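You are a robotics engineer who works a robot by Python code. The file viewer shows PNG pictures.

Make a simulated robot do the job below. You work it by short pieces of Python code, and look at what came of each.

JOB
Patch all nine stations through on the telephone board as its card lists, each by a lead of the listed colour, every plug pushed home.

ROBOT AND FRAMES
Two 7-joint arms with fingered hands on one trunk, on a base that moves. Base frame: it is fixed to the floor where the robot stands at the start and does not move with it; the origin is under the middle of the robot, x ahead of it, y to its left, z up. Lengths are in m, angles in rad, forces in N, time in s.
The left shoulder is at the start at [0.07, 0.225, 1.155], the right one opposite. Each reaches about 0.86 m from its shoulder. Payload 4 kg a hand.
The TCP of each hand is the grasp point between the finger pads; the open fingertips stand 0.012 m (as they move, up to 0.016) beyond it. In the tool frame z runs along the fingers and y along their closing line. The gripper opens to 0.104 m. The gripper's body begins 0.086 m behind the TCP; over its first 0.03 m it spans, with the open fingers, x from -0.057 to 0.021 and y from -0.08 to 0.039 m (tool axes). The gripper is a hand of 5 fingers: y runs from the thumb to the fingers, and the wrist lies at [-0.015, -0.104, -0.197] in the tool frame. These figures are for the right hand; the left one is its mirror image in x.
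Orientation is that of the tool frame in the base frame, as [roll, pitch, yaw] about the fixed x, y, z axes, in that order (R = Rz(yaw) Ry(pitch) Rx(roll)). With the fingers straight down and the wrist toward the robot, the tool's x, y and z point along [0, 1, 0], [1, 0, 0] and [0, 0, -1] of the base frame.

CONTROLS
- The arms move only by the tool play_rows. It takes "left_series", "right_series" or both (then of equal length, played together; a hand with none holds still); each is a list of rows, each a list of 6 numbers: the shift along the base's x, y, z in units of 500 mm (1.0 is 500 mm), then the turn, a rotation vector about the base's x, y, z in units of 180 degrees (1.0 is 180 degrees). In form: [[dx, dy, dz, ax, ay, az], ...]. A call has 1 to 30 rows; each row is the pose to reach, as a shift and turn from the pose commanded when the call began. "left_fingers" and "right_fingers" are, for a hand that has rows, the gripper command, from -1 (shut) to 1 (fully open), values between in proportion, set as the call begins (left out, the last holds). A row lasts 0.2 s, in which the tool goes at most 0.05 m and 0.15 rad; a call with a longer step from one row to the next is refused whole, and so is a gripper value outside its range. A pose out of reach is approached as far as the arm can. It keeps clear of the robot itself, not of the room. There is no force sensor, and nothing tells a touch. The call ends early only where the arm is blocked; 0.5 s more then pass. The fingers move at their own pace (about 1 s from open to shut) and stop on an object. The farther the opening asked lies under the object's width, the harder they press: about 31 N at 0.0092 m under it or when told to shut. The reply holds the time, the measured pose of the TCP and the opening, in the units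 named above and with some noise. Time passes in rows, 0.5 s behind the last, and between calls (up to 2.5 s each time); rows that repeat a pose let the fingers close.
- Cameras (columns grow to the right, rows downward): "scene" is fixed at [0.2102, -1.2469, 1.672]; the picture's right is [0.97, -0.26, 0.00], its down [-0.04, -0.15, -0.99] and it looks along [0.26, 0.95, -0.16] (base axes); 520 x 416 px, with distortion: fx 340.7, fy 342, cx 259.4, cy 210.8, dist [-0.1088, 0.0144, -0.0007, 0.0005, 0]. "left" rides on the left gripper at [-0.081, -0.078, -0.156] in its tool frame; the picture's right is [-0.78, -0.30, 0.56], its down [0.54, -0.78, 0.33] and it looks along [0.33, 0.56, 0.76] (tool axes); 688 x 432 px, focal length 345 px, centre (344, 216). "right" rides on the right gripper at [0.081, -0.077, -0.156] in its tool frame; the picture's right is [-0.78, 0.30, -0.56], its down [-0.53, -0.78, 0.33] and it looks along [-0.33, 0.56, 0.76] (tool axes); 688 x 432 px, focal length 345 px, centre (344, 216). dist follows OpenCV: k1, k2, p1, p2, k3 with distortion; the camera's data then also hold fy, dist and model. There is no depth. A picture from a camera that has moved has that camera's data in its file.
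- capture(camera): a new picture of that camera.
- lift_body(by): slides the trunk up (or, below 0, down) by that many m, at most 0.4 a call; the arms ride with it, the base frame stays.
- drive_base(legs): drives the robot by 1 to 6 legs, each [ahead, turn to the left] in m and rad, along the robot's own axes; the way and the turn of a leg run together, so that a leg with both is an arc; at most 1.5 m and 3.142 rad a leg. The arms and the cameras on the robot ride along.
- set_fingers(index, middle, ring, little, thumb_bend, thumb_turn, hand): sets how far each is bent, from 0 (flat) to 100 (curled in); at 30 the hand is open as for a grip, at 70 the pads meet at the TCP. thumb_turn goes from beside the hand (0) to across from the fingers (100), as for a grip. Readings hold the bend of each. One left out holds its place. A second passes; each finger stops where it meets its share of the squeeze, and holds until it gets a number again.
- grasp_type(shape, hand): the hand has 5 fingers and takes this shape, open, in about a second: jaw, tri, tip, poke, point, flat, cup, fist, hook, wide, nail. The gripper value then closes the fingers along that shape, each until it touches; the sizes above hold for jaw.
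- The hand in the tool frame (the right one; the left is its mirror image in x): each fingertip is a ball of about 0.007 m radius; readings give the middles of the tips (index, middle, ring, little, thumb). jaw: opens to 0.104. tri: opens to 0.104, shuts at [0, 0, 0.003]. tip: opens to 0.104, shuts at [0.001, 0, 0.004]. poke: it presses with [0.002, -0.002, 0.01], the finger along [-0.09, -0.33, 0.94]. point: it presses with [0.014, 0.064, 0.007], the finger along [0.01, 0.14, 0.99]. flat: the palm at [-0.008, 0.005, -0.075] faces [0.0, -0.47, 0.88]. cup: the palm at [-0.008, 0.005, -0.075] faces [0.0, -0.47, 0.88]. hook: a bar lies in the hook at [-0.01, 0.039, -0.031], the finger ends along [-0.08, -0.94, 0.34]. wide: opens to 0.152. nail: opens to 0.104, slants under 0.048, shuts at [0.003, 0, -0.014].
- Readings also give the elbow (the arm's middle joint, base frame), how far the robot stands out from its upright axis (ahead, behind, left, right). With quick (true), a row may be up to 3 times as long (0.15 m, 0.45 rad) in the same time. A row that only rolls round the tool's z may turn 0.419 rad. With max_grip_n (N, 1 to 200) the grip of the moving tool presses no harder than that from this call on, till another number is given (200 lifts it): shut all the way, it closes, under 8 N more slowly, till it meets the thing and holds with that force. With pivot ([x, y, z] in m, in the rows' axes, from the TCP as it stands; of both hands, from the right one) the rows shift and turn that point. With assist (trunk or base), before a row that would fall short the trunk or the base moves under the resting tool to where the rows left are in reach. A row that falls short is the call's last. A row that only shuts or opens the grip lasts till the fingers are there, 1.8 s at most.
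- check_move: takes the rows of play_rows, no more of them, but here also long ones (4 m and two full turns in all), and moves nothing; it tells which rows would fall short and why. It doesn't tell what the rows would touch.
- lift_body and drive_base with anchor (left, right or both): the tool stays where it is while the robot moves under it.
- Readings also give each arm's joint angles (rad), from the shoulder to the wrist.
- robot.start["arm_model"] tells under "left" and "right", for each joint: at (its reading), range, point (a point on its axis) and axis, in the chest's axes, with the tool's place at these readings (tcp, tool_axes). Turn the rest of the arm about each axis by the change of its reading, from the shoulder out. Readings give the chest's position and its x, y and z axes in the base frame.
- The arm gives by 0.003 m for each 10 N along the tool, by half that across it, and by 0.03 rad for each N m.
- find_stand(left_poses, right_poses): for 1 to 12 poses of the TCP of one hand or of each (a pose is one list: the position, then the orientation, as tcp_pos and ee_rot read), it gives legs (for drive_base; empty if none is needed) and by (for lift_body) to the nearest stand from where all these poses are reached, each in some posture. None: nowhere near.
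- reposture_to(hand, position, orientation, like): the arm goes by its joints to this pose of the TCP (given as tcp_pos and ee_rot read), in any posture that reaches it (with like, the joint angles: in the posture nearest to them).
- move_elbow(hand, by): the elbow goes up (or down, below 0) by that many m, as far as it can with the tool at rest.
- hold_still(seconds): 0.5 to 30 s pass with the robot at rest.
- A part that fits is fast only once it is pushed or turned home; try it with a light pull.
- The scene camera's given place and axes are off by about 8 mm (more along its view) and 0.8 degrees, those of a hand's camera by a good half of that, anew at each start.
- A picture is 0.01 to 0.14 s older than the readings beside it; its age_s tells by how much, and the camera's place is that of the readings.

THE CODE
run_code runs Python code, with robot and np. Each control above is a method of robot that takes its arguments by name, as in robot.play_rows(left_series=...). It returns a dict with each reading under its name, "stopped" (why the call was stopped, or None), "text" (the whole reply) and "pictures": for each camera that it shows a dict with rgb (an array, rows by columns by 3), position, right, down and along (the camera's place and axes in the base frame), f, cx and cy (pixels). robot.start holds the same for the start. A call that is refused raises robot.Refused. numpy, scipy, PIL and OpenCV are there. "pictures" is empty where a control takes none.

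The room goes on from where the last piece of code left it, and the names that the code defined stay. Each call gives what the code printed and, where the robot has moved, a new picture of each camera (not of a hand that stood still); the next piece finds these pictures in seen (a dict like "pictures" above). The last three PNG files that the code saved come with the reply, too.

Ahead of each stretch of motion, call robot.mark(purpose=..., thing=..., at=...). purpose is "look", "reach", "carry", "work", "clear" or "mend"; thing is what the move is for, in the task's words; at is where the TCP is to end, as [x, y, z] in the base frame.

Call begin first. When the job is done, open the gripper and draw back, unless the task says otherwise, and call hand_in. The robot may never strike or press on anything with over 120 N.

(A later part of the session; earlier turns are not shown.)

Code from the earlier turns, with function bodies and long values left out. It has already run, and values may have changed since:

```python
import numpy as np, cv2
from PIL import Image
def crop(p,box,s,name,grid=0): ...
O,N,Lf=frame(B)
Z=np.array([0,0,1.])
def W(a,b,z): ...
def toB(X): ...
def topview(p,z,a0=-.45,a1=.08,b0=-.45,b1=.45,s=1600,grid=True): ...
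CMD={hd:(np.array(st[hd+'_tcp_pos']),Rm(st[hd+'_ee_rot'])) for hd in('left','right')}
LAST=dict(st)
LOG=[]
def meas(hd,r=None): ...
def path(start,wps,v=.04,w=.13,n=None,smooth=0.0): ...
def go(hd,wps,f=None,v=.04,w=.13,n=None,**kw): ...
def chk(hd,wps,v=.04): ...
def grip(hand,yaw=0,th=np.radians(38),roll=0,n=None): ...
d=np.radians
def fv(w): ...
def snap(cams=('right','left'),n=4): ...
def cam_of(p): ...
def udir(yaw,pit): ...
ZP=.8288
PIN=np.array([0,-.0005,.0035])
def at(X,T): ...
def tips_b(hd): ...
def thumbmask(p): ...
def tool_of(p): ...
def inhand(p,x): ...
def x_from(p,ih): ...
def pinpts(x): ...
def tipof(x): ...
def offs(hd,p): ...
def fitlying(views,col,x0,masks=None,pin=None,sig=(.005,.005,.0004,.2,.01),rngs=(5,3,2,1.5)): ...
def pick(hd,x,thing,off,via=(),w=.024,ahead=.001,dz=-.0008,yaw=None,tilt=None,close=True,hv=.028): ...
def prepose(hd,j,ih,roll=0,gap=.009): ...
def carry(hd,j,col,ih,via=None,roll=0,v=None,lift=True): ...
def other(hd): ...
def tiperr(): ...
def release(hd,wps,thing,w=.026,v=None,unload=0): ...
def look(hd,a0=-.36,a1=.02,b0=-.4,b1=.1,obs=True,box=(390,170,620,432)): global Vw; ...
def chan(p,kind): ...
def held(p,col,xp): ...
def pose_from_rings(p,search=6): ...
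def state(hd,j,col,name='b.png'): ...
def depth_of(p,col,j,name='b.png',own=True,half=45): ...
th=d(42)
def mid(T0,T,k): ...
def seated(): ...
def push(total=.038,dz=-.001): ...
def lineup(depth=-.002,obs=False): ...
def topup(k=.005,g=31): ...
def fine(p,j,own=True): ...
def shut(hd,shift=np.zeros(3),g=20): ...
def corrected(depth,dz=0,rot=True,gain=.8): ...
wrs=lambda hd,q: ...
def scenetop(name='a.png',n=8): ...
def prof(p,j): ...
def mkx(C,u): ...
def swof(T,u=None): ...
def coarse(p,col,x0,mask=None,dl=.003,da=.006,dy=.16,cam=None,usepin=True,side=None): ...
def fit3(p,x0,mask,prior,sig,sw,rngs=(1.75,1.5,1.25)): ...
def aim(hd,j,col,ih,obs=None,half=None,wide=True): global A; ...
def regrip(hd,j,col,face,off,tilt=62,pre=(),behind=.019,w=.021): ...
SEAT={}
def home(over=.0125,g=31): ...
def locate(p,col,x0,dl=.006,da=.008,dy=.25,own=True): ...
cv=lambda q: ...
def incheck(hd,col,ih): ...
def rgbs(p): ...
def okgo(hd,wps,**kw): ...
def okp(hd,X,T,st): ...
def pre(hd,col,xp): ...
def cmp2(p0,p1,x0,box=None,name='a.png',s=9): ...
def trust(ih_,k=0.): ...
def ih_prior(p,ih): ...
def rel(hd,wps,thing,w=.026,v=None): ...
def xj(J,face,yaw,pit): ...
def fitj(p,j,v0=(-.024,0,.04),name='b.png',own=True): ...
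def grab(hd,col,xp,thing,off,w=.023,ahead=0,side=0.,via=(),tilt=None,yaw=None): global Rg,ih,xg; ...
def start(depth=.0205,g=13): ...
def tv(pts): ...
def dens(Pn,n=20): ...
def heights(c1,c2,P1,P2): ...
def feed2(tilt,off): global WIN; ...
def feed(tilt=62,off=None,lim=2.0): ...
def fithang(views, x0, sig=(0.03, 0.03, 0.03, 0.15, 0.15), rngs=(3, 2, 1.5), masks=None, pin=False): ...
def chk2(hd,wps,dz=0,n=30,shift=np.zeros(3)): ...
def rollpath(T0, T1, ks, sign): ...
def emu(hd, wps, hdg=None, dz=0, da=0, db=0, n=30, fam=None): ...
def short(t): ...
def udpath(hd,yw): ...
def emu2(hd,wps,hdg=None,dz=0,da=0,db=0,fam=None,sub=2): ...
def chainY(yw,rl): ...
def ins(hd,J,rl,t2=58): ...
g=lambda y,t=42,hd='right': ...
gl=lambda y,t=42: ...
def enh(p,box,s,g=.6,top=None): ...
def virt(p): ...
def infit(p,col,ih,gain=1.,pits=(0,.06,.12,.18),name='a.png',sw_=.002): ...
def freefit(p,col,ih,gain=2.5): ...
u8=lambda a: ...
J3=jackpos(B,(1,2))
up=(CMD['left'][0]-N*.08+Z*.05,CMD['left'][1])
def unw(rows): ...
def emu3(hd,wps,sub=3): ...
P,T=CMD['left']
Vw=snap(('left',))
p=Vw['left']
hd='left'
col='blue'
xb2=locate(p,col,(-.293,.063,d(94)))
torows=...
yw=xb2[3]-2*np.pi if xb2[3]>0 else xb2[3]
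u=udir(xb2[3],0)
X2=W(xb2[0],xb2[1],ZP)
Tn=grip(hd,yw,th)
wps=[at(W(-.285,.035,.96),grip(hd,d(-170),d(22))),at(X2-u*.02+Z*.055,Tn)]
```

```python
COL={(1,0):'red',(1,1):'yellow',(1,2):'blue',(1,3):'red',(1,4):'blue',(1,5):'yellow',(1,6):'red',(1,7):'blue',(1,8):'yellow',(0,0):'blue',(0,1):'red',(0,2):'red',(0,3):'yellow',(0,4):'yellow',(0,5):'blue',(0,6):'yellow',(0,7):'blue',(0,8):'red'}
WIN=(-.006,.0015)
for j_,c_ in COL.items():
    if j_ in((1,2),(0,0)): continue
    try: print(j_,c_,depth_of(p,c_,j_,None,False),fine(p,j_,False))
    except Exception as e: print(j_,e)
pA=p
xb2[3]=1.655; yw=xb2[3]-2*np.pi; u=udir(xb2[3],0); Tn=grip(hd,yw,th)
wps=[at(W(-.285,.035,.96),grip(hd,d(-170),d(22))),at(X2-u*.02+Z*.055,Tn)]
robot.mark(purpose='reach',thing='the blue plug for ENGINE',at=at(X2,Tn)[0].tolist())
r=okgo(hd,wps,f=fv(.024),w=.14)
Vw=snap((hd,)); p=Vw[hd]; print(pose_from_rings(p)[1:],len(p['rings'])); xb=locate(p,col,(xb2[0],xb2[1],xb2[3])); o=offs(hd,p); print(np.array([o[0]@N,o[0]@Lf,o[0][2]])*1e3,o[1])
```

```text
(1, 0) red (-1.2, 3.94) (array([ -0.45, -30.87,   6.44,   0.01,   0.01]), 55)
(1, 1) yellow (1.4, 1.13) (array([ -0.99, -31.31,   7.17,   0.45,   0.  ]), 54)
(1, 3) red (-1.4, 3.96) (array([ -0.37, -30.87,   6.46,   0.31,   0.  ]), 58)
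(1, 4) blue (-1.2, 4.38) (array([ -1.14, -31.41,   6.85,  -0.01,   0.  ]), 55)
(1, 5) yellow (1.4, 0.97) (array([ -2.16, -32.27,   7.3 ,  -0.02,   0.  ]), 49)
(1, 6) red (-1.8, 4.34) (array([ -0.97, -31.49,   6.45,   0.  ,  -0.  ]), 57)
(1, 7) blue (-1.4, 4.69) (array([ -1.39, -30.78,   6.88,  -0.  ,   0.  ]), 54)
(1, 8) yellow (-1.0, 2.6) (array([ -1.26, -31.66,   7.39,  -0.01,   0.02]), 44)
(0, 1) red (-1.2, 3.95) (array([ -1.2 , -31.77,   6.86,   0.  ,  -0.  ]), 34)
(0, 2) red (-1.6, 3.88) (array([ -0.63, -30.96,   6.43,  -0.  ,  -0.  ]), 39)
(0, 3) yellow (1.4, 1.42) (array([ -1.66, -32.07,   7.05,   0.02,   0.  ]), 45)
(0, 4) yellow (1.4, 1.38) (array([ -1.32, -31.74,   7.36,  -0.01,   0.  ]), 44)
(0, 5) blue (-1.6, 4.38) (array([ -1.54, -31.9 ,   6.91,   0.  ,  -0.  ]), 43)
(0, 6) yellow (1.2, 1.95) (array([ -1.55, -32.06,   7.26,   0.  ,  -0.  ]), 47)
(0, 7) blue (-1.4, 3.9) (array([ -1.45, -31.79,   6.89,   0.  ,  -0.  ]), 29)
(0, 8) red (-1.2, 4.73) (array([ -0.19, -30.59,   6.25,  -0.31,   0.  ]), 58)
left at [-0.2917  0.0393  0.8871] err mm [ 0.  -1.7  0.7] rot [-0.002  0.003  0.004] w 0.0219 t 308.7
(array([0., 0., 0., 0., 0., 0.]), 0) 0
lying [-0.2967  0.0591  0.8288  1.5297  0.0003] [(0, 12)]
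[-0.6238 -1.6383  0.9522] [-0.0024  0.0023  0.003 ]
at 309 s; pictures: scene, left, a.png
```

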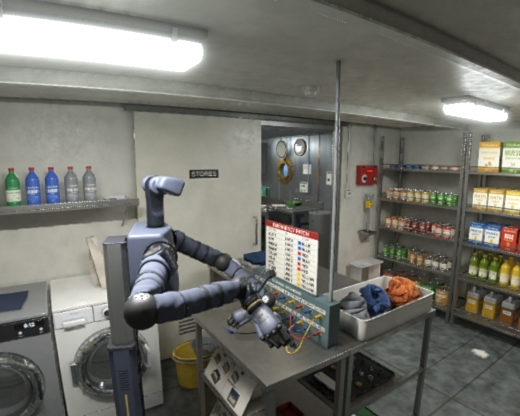

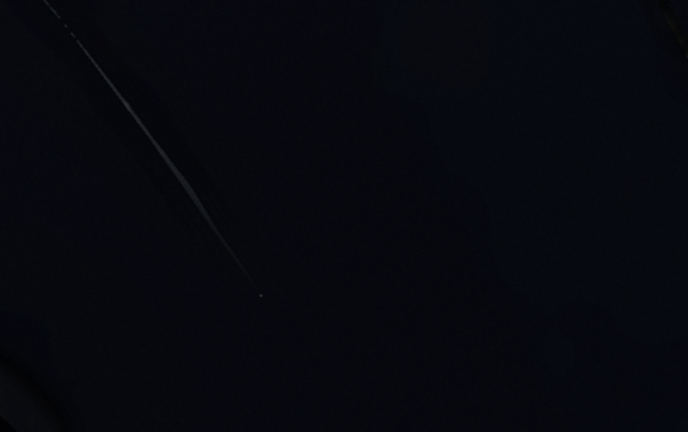

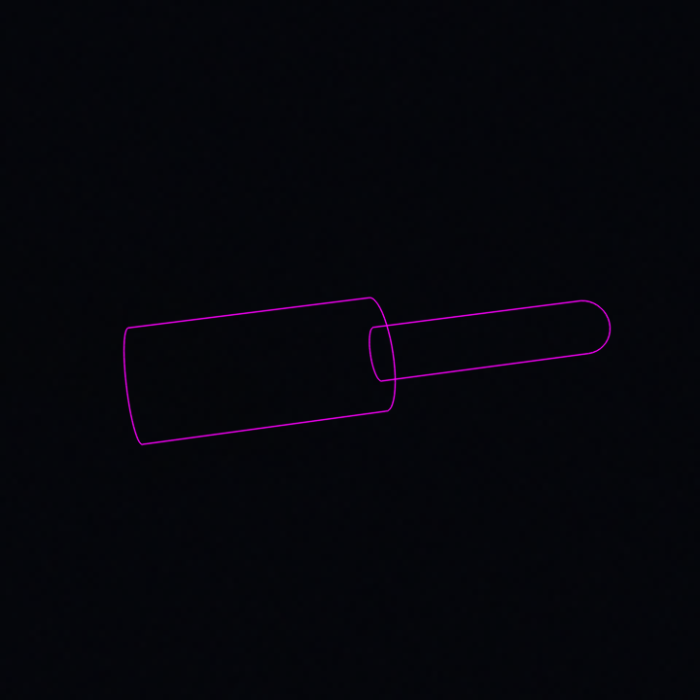

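```python
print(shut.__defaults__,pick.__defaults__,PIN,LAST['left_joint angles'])
s_=np.cross(Z,udir(xb2[3],0))
off=-N*.0004-Lf*.0012+Z*.0011
pick(hd,xb2,'the blue plug for ENGINE',off-s_*.0009-Lf*.001,w=.024,ahead=0,dz=-.0008,close=False,yaw=yw,hv=.025)
tb=tips_b(hd); print((tb-np.r_[xb2[:2],ZP])*1e3)
sc=snap(('scene','left')); crop(sc['scene'],(200,280,300,360),10,'a.png')
```

```text
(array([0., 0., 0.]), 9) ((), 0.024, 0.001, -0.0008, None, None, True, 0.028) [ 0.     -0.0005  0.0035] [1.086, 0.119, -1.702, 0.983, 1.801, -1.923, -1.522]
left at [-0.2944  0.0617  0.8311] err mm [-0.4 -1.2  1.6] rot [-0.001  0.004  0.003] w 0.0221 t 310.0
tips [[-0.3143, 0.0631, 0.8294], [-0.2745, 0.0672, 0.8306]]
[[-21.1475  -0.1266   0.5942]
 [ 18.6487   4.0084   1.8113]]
at 310 s; pictures: scene, left, a.png
```

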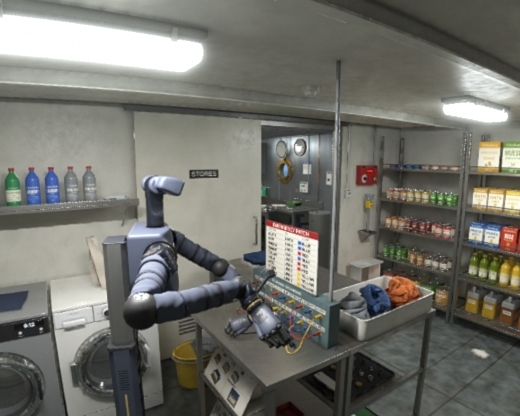

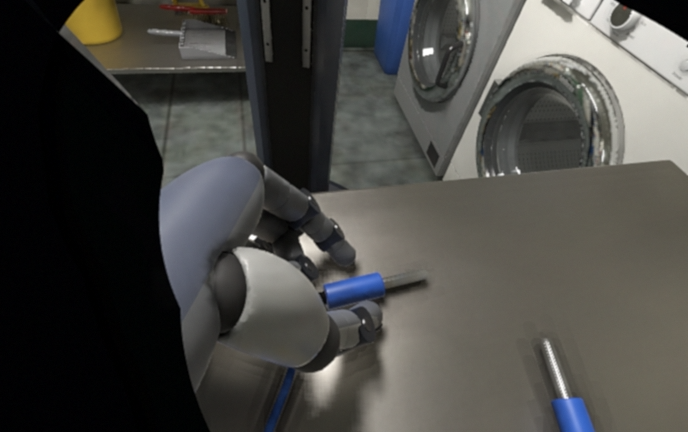

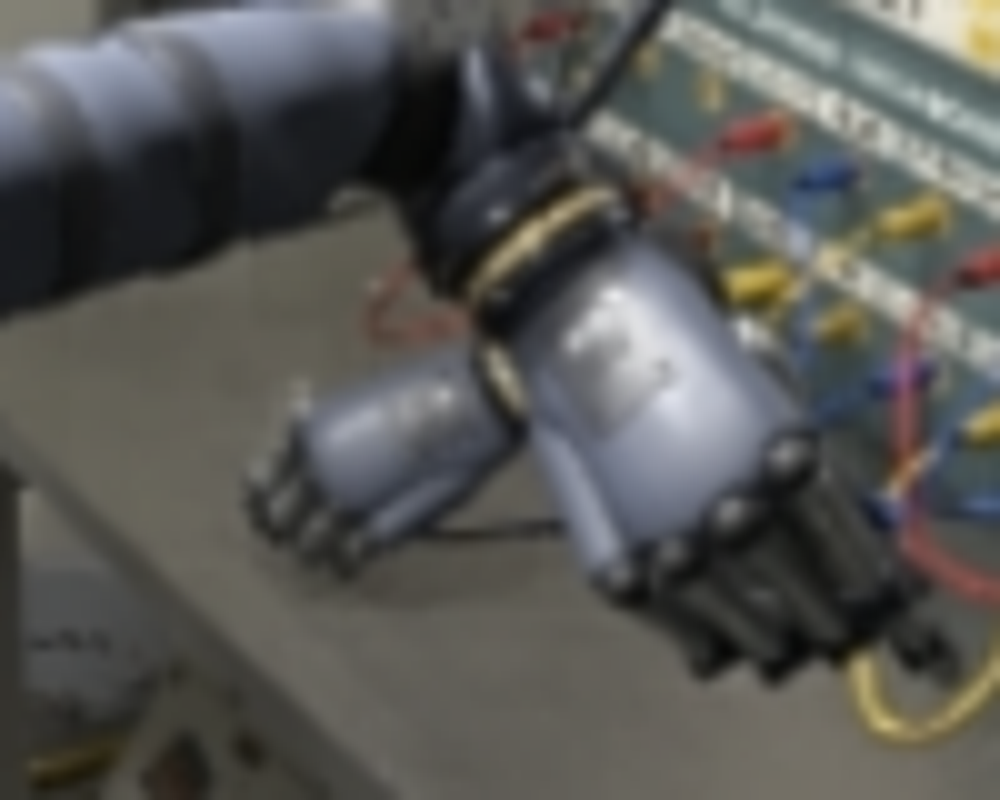

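```python
x_,tp,u,s_=pre(hd,col,xb2); bias=.0018
if abs(tp[1]-bias)>.004 or tp[2]>.0019 or abs(tp[0])>.005: print('check tips',tp)
else:
    shut(hd,-s_*(tp[1]-bias)*.7); Rg=snap((hd,))[hd]; pose_from_rings(Rg); ih=held(Rg,col,x_); xg=x_from(Rg,ih)
```

```text
rings 0 plug [-0.2941  0.0647  0.8288  1.666  -0.0037] [(14, 30)] tips(along,left,up) [[0.4, 20.9, 2.0], [1.1, -19.1, 3.2]] off [-1.1 -1.1  3. ]
check tips [0.0007 0.0009 0.0026]
at 310 s; pictures: c.png
```

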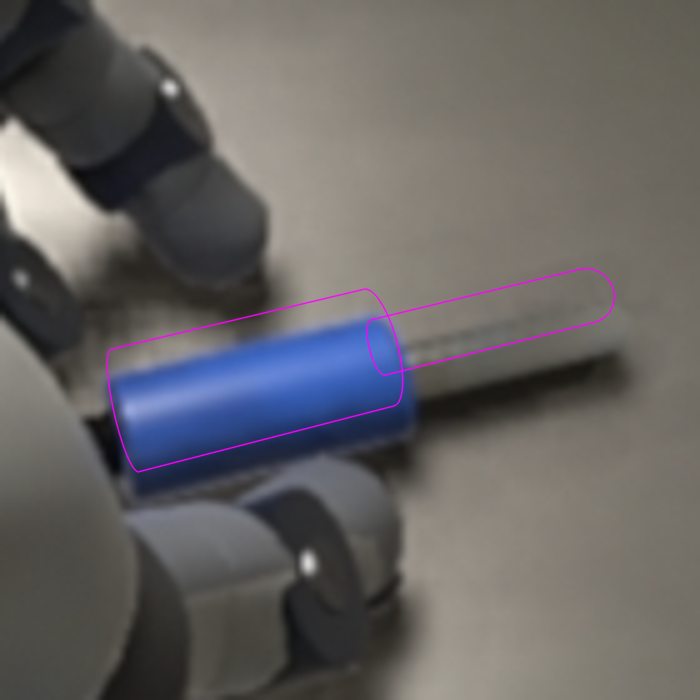

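```python
p=snap((hd,))[hd]; pose_from_rings(p); x_=locate(p,col,(x_[0],x_[1],x_[3]))
P,T=tool_of(p); u=udir(x_[3],0); s_=np.cross(Z,u); C=W(x_[0],x_[1],ZP)
print(np.array([[(P+T@t-C)@e for e in(u,s_,Z)] for t in p['tips'][[0,4]]])*1e3, toB(P),toB(meas(hd)[0]),toB(CMD[hd][0]))
i2,q2,x2=infit(p,col,inhand(p,x_),1.,pits=(0,),name='b.png',sw_=.004)
print(inhand(p,x_),i2)
```

```text
lying [-0.2906  0.065   0.8289  1.6458 -0.004 ] [(70, 71)]
[[  0.1266  24.3493   2.0141]
 [  1.2546 -15.6464   3.1943]] [-0.295   0.0619  0.8325] [-0.2944  0.0617  0.8311] [-0.2939  0.063   0.8295]
[-0.013  0.015] (0.21, 1.54, 122) tips-plug [-0.1  3.6  4.9]
(array([ 0.0004, -0.0047,  0.0045]), array([-0.7397, -0.0123,  0.6729])) (array([ 0.0015, -0.0039,  0.0068]), array([-0.7528, -0.013 ,  0.6581]))
at 310 s; pictures: a.png, b.png
```

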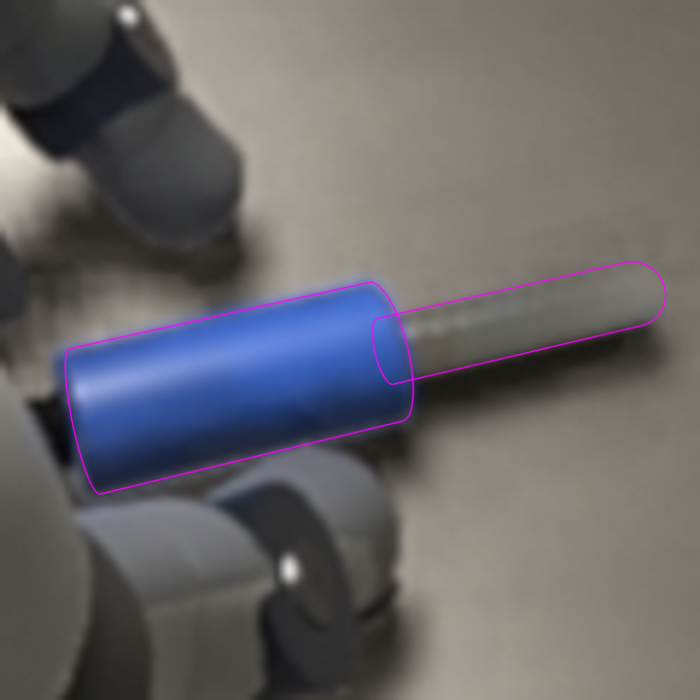

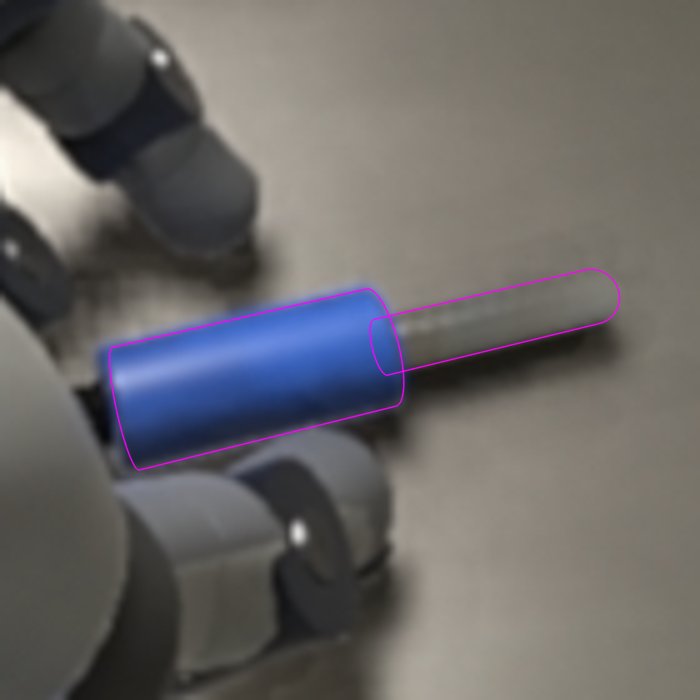

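```python
P,T=CMD[hd]; go(hd,[(P-s_*.002-Z*.0018,T)],n=1)
x_,tp,u,s_=pre(hd,col,x_)
if abs(tp[1]-bias)>.003 or tp[2]>.0019 or abs(tp[0])>.005: print('check tips',tp)
else:
    shut(hd,-s_*(tp[1]-bias)*.7); Rg=snap((hd,))[hd]; pose_from_rings(Rg); ih=held(Rg,col,x_); xg=x_from(Rg,ih)
```

```text
left at [-0.2952  0.0618  0.8315] err mm [-3.3 -1.3  3.8] rot [-0.001  0.006  0.004] w 0.0282 t 310.7
rings 0 plug [-0.2913  0.0646  0.8289  1.6451  0.0018] [(71, 69)] tips(along,left,up) [[-0.4, 23.9, 2.0], [0.4, -14.6, 3.7]] off [-3.2 -1.7  4.4]
check tips [0.     0.0046 0.0028]
at 311 s; pictures: scene, left, c.png
```

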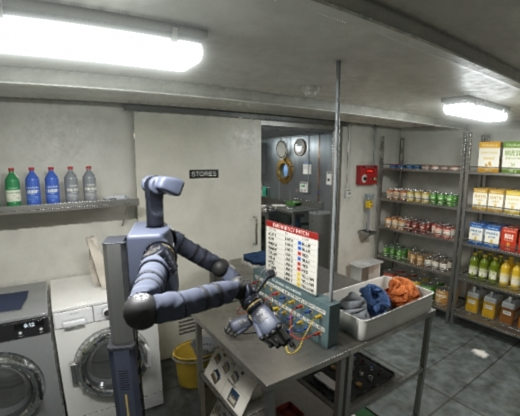

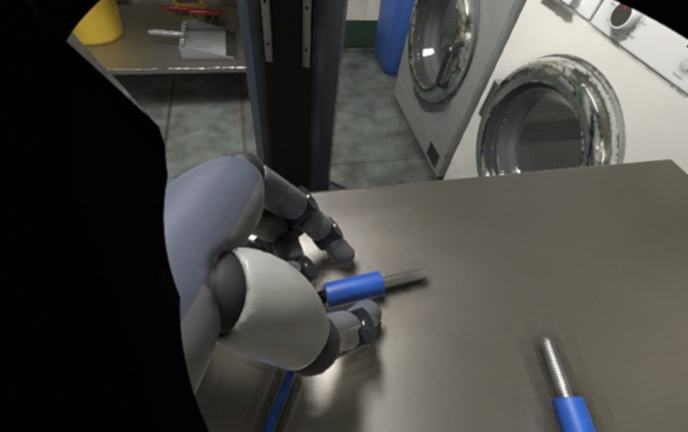

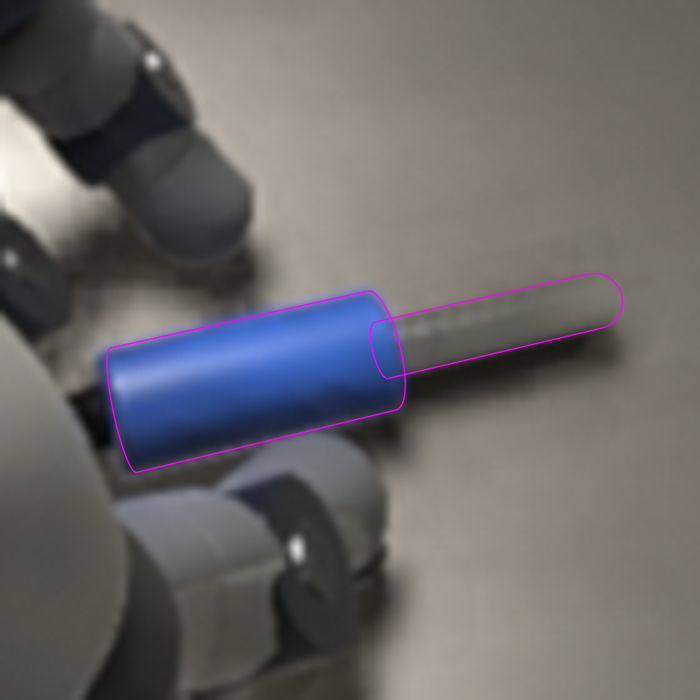

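```python
p=snap((hd,))[hd]; P,T=tool_of(p); print(np.array([toB(P+T@t) for t in p['tips']]).round(4),p['tips'],LAST['left_bend'],LAST['left_joint angles'])
print(LOG[-2]['left_fingertips'],LOG[-2]['left_bend'],LOG[-2]['left_joint angles']); print(LOG[-3]['left_fingertips'],LOG[-3]['left_bend'])
print(toB(P+T@np.array([.015,-.104,-.197])))
crop(p,(230,190,450,380),6,'a.png'); print(LOG[-1]['text'])
```

```text
[[-0.315   0.0625  0.8308]
 [-0.2875  0.0242  0.861 ]
 [-0.2828  0.0071  0.856 ]
 [-0.281  -0.0055  0.8553]
 [-0.2767  0.0661  0.8325]] [[-0.0011  0.0197  0.003 ]
 [ 0.0087 -0.0041 -0.0467]
 [ 0.025  -0.0073 -0.0547]
 [ 0.0349 -0.008  -0.0627]
 [-0.0026 -0.0188  0.0017]] [61.0, 93.0, 95.0, 96.0, 60.0, 100.0] [0.995, 0.098, -1.73, 0.845, 1.721, -1.866, -1.646]
[[-0.0011, 0.0197, 0.0034], [0.0087, -0.0041, -0.0467], [0.025, -0.0073, -0.0547], [0.0349, -0.008, -0.0627], [-0.0025, -0.0203, 0.0028]] [60.0, 93.0, 95.0, 96.0, 61.0, 100.0] [0.997, 0.101, -1.731, 0.853, 1.721, -1.866, -1.639]
[[0.0, 0.0189, 0.0045], [0.0087, -0.0041, -0.0467], [0.025, -0.0073, -0.0547], [0.0349, -0.008, -0.0627], [-0.0004, -0.0204, 0.0029]] [60.0, 93.0, 95.0, 96.0, 62.0, 100.0]
[-0.178  -0.0718  0.9676]
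time_s: 310.7
left_tcp_pos: [0.4673, 0.3109, 0.8315]
left_ee_rot: [3.134, 0.734, -1.167]
left_grip_width: 0.0282
left_shape: tip
left_bend: [61.0, 93.0, 95.0, 96.0, 60.0, 100.0]
left_fingertips: [[-0.0011, 0.0197, 0.003], [0.0087, -0.0041, -0.0467], [0.025, -0.0073, -0.0547], [0.0349, -0.008, -0.0627], [-0.0026, -0.0188, 0.0017]]
left_joint angles: [0.995, 0.098, -1.73, 0.845, 1.721, -1.866, -1.646]
left_elbow: [0.4428, 0.4177, 1.1262]
right_tcp_pos: [0.5383, -0.3675, 1.1408]
right_ee_rot: [-3.137, -0.73, -0.11]
right_grip_width: 0.0269
right_shape: tip
right_bend: [59.0, 93.0, 95.0, 96.0, 60.0, 100.0]
right_fingertips: [[-0.0001, 0.0197, 0.0041], [-0.0085, -0.0041, -0.0476], [-0.0248, -0.0072, -0.0554], [-0.0374, -0.0081, -0.0615], [-0.0003, -0.0204, 0.0031]]
right_joint angles: [1.995, 1.754, -2.056, 2.208, -2.599, 1.438, -0.675]
right_elbow: [0.1213, -0.3691, 1.2823]
left joints allow a turn about the tool's z of: [0.698, -4.363]
trunk travel left (down, up): [-0.804, 0.136]
robot x, y, heading: [0.0918, 0.1827, -0.012]
stands out: [0.589, 0.27, 0.311, 0.622]
chest position: [0.0924, 0.1831, 1.3094]
chest axes: [[0.9999, -0.011, 0.0008], [0.011, 0.9999, 0.0007], [-0.0008, -0.0007, 1.0]]
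at 311 s; pictures: a.png
```

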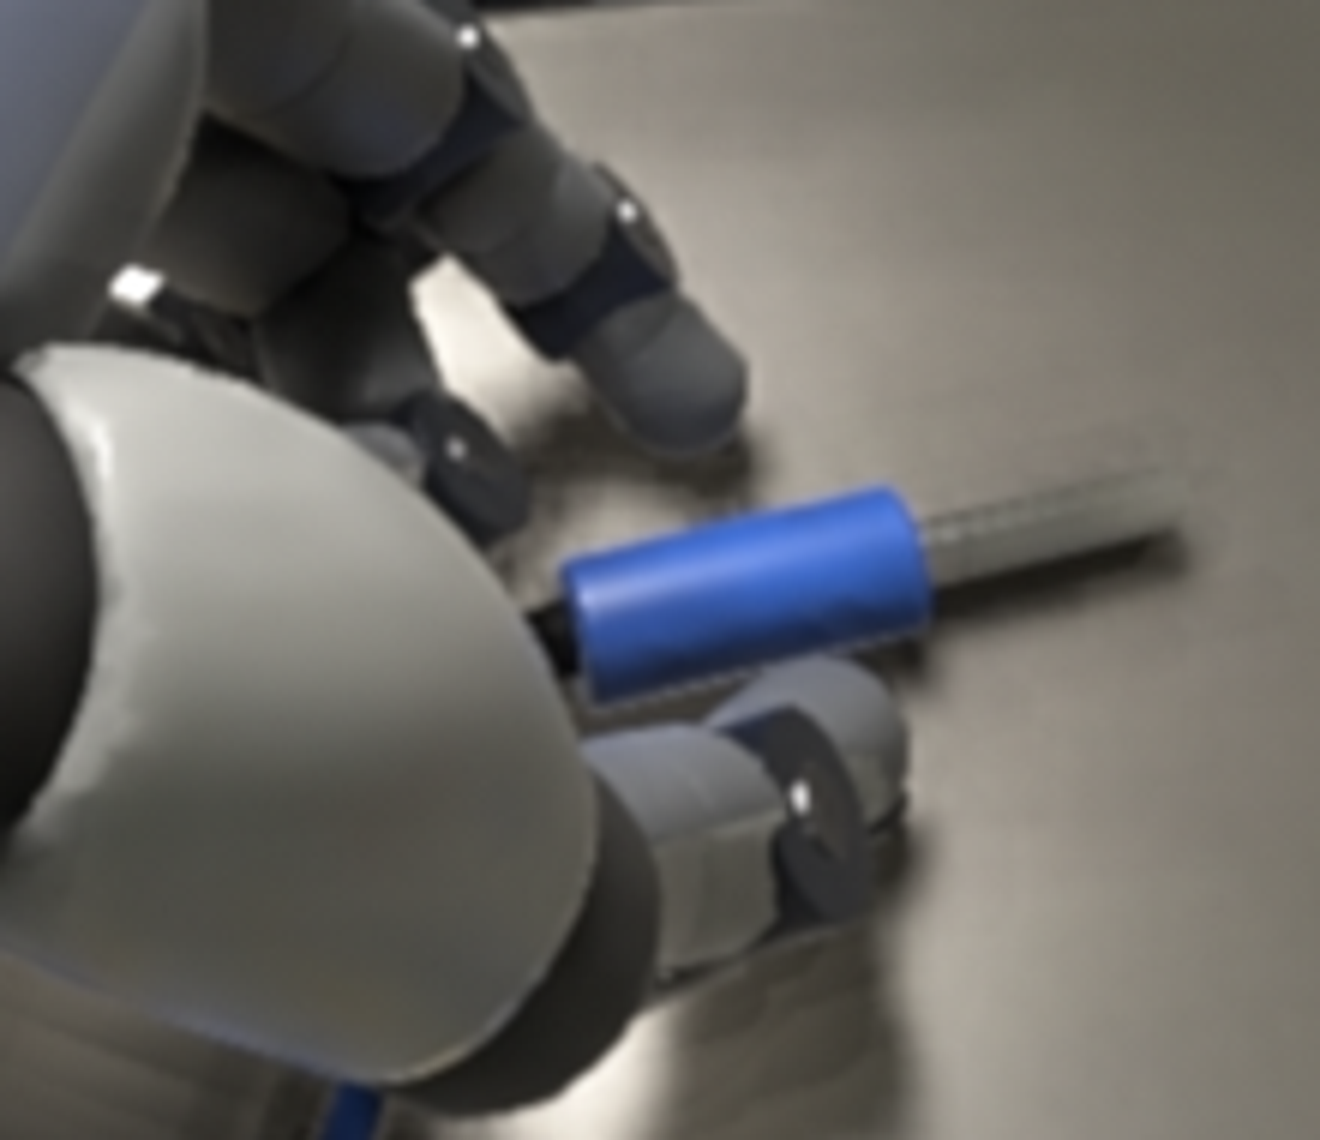

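```python
shut(hd,Z*.0029+s_*.0003); Rg=snap((hd,))[hd]; pose_from_rings(Rg); ih=held(Rg,col,x_); xg=x_from(Rg,ih)
i2,q2,x2=infit(Rg,col,ih,1.,pits=(0,.04),name='b.png',sw_=.002); print(i2)
```

```text
left at [-0.2938  0.0635  0.8311] err mm [-1.5  0.4  0.5] rot [-0.001  0.002  0.003] w 0.0191 t 311.6
[[-0.0007, 0.0133, 0.0029], [-0.0018, -0.0121, 0.0022]]
held [-0.2942  0.0658  0.8292  1.6672 -0.009 ] [(73, 63)] ih (array([ 0.0003, -0.0001,  0.004 ]), array([-0.7374,  0.0089,  0.6754])) tips-plug (along,left,up) mm 0.2 0.7 2.1
[ 0.04  -0.062] (0.16, 1.54, 112) tips-plug [ 1.5  2.2 -0.8]
[ 0.017 -0.011] (0.11, 1.49, 113) tips-plug [ 1.4  2.1 -0.6]
(array([-0.0007, -0.0016,  0.001 ]), array([-0.6999,  0.0396,  0.7131]))
at 312 s; pictures: scene, left, c.png, b.png
```

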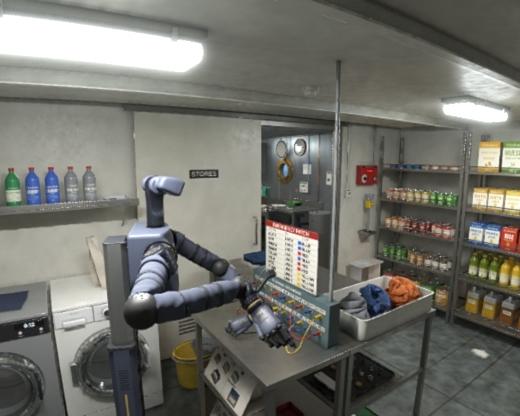

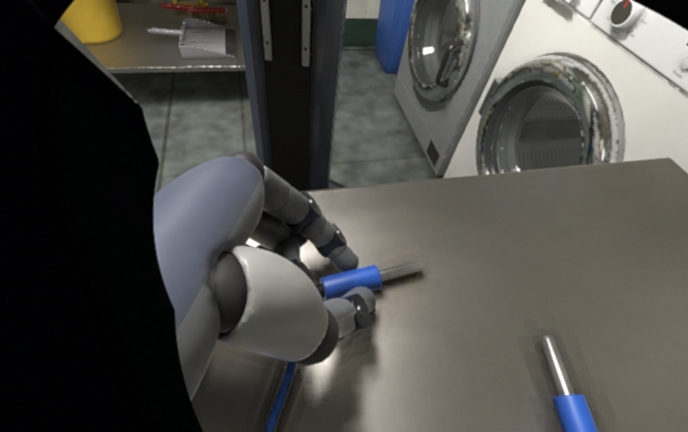

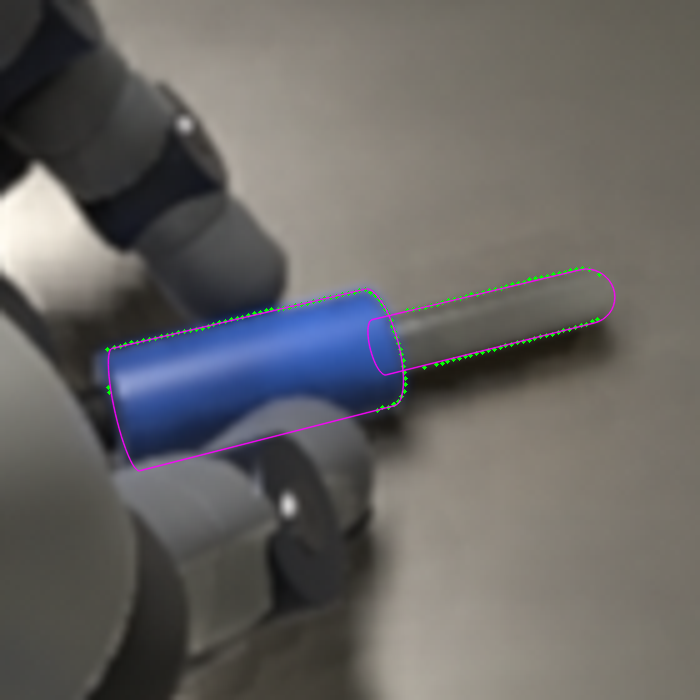

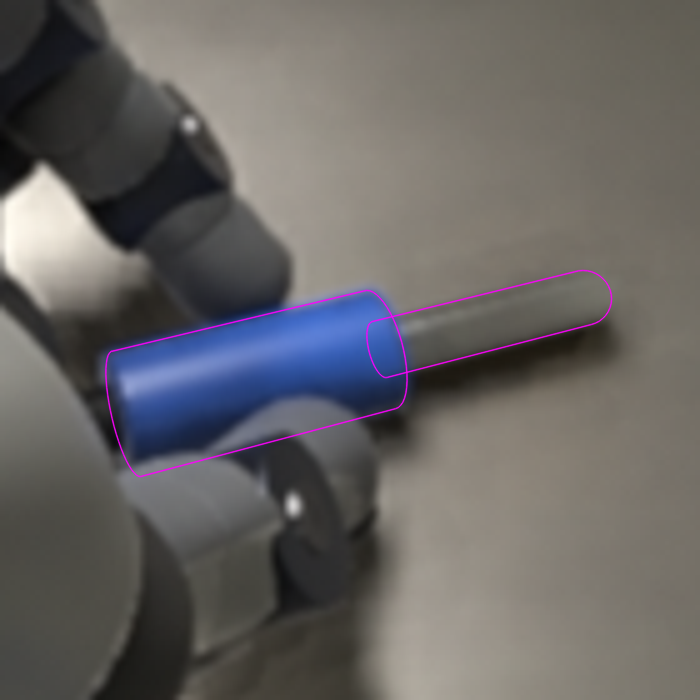

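```python
ih=(np.array([-.0001,-.001,.0027]),np.array([-.7374,.012,.6754])/np.linalg.norm([-.7374,.012,.6754])); xg=x_from(Rg,ih)
j=(1,2); ROLL=0; Pp,T=prepose(hd,j,ih,0); P0,T0_=CMD[hd]
via=[(P0+Z*.005,T0_),(P0+Z*.018,T0_),at(W(-.285,.07,.885),grip(hd,d(-245),d(36))),at(W(-.27,.085,.925),grip(hd,d(-170),d(22))),at(W(-.21,.11,.965),grip(hd,d(-70),d(30))),(Pp-N*.05,T)]
t=chk(hd,via+[(Pp,T),(Pp+N*.02,T)]); print(t[:200]); t2=emu3(hd,via+[(Pp,T),at(J3-N*.03,grip(hd,0,d(61))),at(J3-N*.005,grip(hd,0,d(61)))]); print(t2)
if t2.startswith('every'):
    carry(hd,j,col,ih,via=lambda P,T0,Pp,T:via,roll=0,v=[.005,.013,.03,.035,.035,.035,.025],lift=False)
    cmp2(Rg,A['p'],xg,name='b.png')
```

```text
every row is in reach
left fingertips at the last pose, as now bent (base frame): [[0.69, 0.473, 0.965], [0.651, 0.443, 1.003], [0.635, 0.436, 0.996], [0.624, 0.431, 0.993], [0.697, 0.45, 0.967]]
every row is in reach
left at [-0.1961  0.1141  0.9676] err mm [-1.  -0.7 -0.2] rot [-0.002 -0.005  0.008] w 0.0113 t 318.1
left at [-0.0552  0.1327  0.967 ] err mm [-0.2 -0.1  0.3] rot [-0.     0.002 -0.001] w 0.0092 t 320.7
[[-0.0012, 0.0108, 0.0042], [-0.0022, -0.0103, 0.0029]]
rings (array([-2.1, -0.1,  0.8,  0.8, -0. ,  0.9]), 0.19) 6
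pred tip [-9.7  0.7 -0.9] [-0.0007 -0.0013]
    [-9.4  1.8 -1.8] [ 0.0577 -0.0076] (1.07, 1.03, 107) [ 0.0003 -0.0015 -0.0005  0.0585 -0.0059]
    [-9.4  1.7 -1.4] [0.0537 0.0008] (1.31, 1.02, 108) [ 0.0004 -0.0014 -0.0006  0.0544  0.0025]
    [-9.3  1.2 -0.2] [0.0421 0.0264] (1.43, 1.02, 111) [ 0.0004 -0.0014 -0.0005  0.0426  0.028 ]
    [-9.3  1.2 -0.3] [0.043  0.0242] (1.44, 1.02, 112) [ 0.0004 -0.0014 -0.0005  0.0435  0.0258]
tip [-9.3  1.2 -0.3] [0.043  0.0242]
at 321 s; pictures: scene, left, a.png, b.png
```

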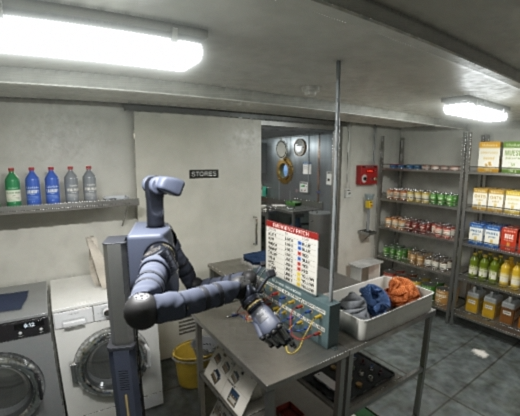

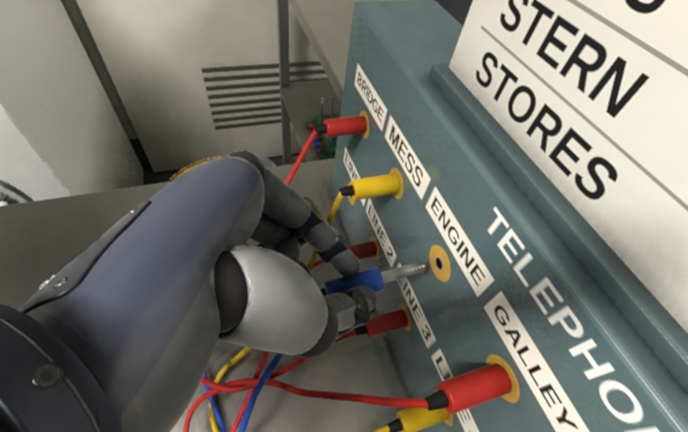

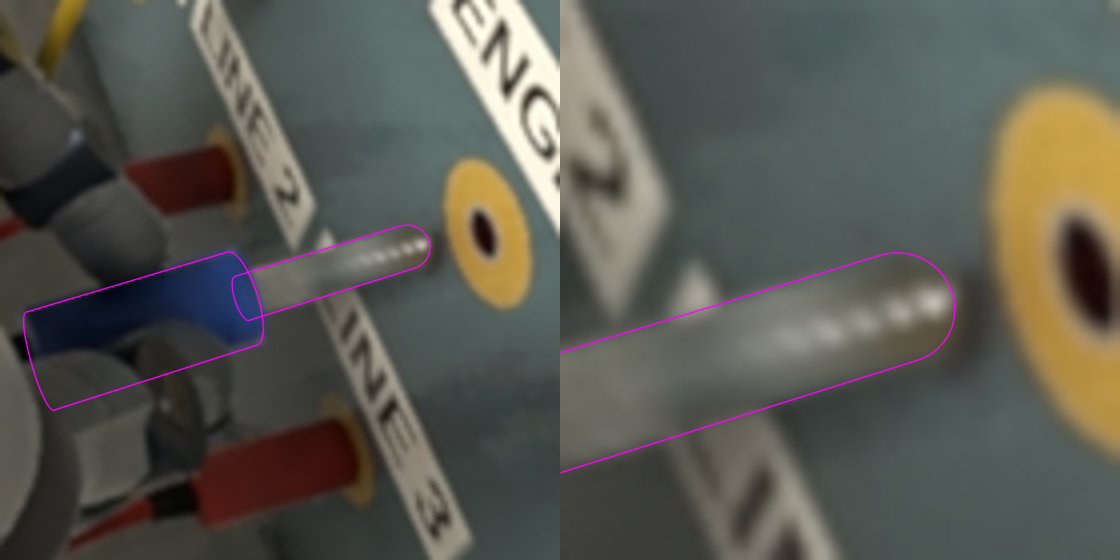

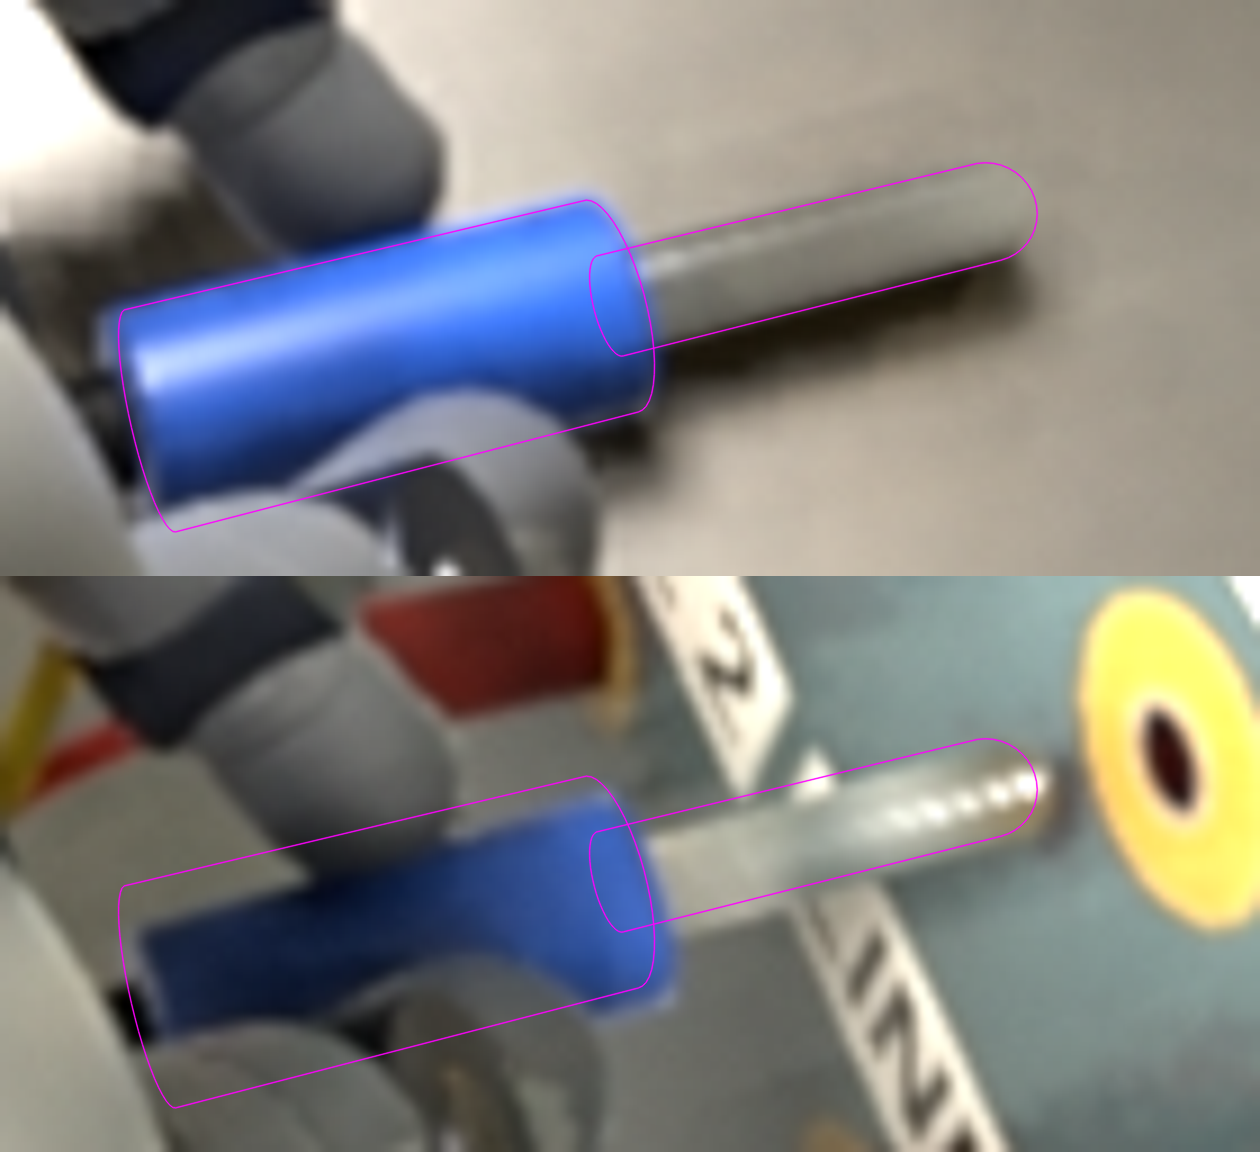

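```python
p=snap((hd,),n=10)[hd]; pose_from_rings(p); A['p']=p
for sw_ in(.0007,.002,.005):
    i2,q2,x2=infit(p,col,ih,1.,pits=(0,.03,.06),name='c.png',sw_=sw_); x=x_from(p,i2); print(sw_,i2,(tipof(x)-toB(J3))*1e3,x[3:])
for k_,pp in SEAT.items(): print(k_,pp['cam'],pp['tips'][[0,4]].tolist())
print([ (round(r['time_s']),round(r['left_fingertips'][0][1]-r['left_fingertips'][4][1],4),r['left_grip_width']) for r in LOG if 'left_fingertips' in r and r['left_fingertips'][0][1]-r['left_fingertips'][4][1]<.028])
```

```text
[0.05  0.027] (1.36, 1.01, 112) tips-plug [1.1 3.4 1.5]
[0.049 0.03 ] (1.33, 1.01, 111) tips-plug [1.2 3.4 1.4]
[0.049 0.028] (1.35, 1.01, 109) tips-plug [1.2 3.4 1.4]
0.0007 (array([ 0.0001, -0.0032,  0.0039]), array([-0.7598,  0.0502,  0.6482])) [-9.0879  1.1752 -0.3343] [0.0374 0.034 ]
[0.04  0.045] (1.4, 1.01, 113) tips-plug [0.2 2.3 3.8]
[0.038 0.051] (1.27, 1.01, 111) tips-plug [0.2 2.3 3.7]
[0.041 0.042] (1.41, 1.01, 112) tips-plug [0.3 2.4 3.5]
0.002 (array([ 0.0009, -0.0022,  0.006 ]), array([-0.7702,  0.0414,  0.6365])) [-8.3006  1.7321 -1.7025] [0.0285 0.0497]
[0.037 0.051] (1.39, 1.01, 112) tips-plug [-0.1  2.   4.4]
[0.037 0.051] (1.38, 1.01, 112) tips-plug [-0.   2.   4.3]
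[0.037 0.05 ] (1.4, 1.01, 114) tips-plug [0.  2.  4.3]
0.005 (array([ 0.0012, -0.0018,  0.0067]), array([-0.7751,  0.0373,  0.6307])) [-8.0118  1.9043 -2.1059] [0.0245 0.0572]
(0, 8) right [[0.0012, 0.0118, 0.005], [-0.0012, -0.0091, 0.0026]]
(0, 4) right [[0.0025, 0.0077, 0.0035], [-0.0048, -0.0108, 0.0016]]
(0, 2) left [[0.0005, 0.012, 0.0056], [0.0009, -0.0092, 0.0021]]
(0, 1) left [[-0.0004, 0.0107, 0.0049], [0.002, -0.0102, 0.0014]]
(0, 3) left [[-0.0013, 0.01, 0.0041], [0.0017, -0.0106, 0.002]]
(1, 3) left [[-0.001, 0.0095, 0.0039], [0.0023, -0.0111, 0.002]]
(1, 0) left [[-0.0008, 0.0117, 0.0036], [0.0038, -0.011, 0.0017]]
(1, 1) left [[-0.0018, 0.0078, 0.0047], [0.0039, -0.012, 0.0015]]
(1, 5) left [[-0.0012, 0.0102, 0.0054], [0.0022, -0.01, 0.0017]]
[(170, 0.0244, 0.0083), (173, 0.0234, 0.0098), (173, 0.0234, 0.0098), (175, 0.0225, 0.0075), (179, 0.0212, 0.0028), (180, 0.0217, 0.0026), (184, 0.0249, 0.0026), (186, 0.0232, 0.0049), (187, 0.0232, 0.0049), (189, 0.0219, 0.0069), (193, 0.0209, 0.0038), (193, 0.0211, 0.0037), (199, 0.0263, 0.0189), (203, 0.0223, 0.0094), (207, 0.0222, 0.0093), (209, 0.0163, 0.0089), (214, 0.0235, 0.0098), (218, 0.0206, 0.006), (219, 0.0218, 0.0055), (224, 0.0256, 0.0055), (228, 0.0222, 0.0095), (228, 0.0238, 0.0092), (230, 0.0224, 0.0094), (234, 0.0206, 0.0078), (234, 0.0206, 0.0076), (239, 0.026, 0.0068), (242, 0.0228, 0.0093), (242, 0.0228, 0.0093), (244, 0.0219, 0.0103), (248, 0.0227, 0.0074), (248, 0.0231, 0.0074), (256, 0.0244, 0.0014), (259, 0.024, 0.0004), (260, 0.024, 0.0004), (261, 0.022, 0.0005), (265, 0.0198, 0.0059), (266, 0.0198, 0.0058), (280, 0.0257, 0.0105), (286, 0.0261, 0.0073), (293, 0.0228, 0.0104), (294, 0.0226, 0.0092), (295, 0.0226, 0.0092), (296, 0.0215, 0.0092), (300, 0.0202, 0.0029), (300, 0.021, 0.0029), (312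, 0.0254, 0.0191), (318, 0.0224, 0.0113), (321, 0.0211, 0.0092)]
at 321 s; pictures: c.png
```

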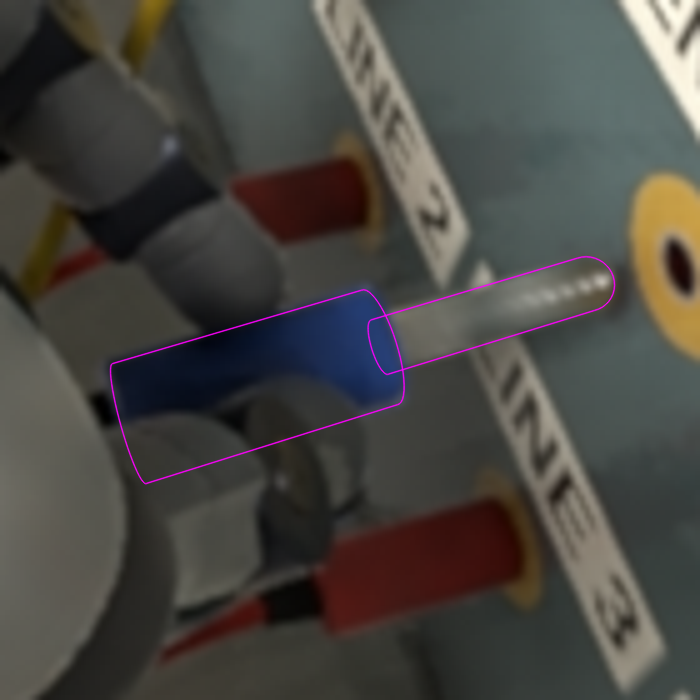

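```python
i2,q2,x2=infit(p,col,ih,1.,pits=(.06,),name='c.png',sw_=.002); A['x']=x_from(p,i2); A['ih']=i2; print(tiperr())
lineup(); print(A['p']['tips'][[0,4]]); i3,_,_=infit(A['p'],col,A['ih'],1.,pits=(0,),name='c.png',sw_=.002); print((tipof(x_from(A['p'],i3))-toB(J3))*1e3)
if np.linalg.norm(tiperr()[1:])<1.8:
    WIN=(-.026,-.008); fc=start(depth=.017); v=fitj(A['pin'],j,(fc/1e3,0,.02),name='c.png'); print(fc,A['lag'])
```

```text
[0.041 0.042] (1.41, 1.01, 112) tips-plug [0.3 2.4 3.5]
[-8.3006  1.7321 -1.7025]
left at [-0.0486  0.1329  0.9705] err mm [-0.   0.5  0.2] rot [ 0.005 -0.002 -0.001] w 0.0089 t 321.4
rings (array([-1.5, -0. ,  0.8,  0.2,  0.2,  0.5]), 0.24) 5
pred tip [-1.6  0.1  0.3] [0.0014 0.0093]
    [-1.6  0.1 -0.5] [-0.0024 -0.0002] (1.53, 0.69, 97) [-0.      0.0002 -0.0003 -0.0034 -0.0096]
    [-1.5  0.3 -0.8] [-0.0001 -0.0027] (1.46, 0.69, 99) [ 0.0001  0.0003 -0.0005 -0.001  -0.012 ]
    [-1.5 -0.1 -0.1] [-0.0081  0.0112] (1.67, 0.69, 103) [ 0.0001  0.0003 -0.0004 -0.0096  0.0016]
tip [-1.5 -0.1 -0.1] [-0.0081  0.0112]
[[-0.0012  0.0108  0.0042]
 [-0.0022 -0.0103  0.0029]]
[0.037 0.035] (1.46, 0.69, 100) tips-plug [0.3 1.7 4.7]
[-1.3108  0.4887 -1.2231]
left at [-0.0315  0.1327  0.9691] err mm [-1.5  0.6 -0.5] rot [ 0.    -0.    -0.001] w 0.0 t 322.9
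[[-0.0007, 0.0045, 0.0036], [-0.0008, -0.0043, 0.0031]]
rings 5 0.26 tips [[-29.0, 6.4, 1.1], [-29.5, -2.4, 1.5]] cmd-true [ 2.  -1.6  0.3] face [-22.     0.93]
fitj [-0.022   0.      0.03    0.0069  0.0304] 0
-22.0 0.002003117276450716
at 323 s; pictures: scene, left, a.png, b.png, c.png
```

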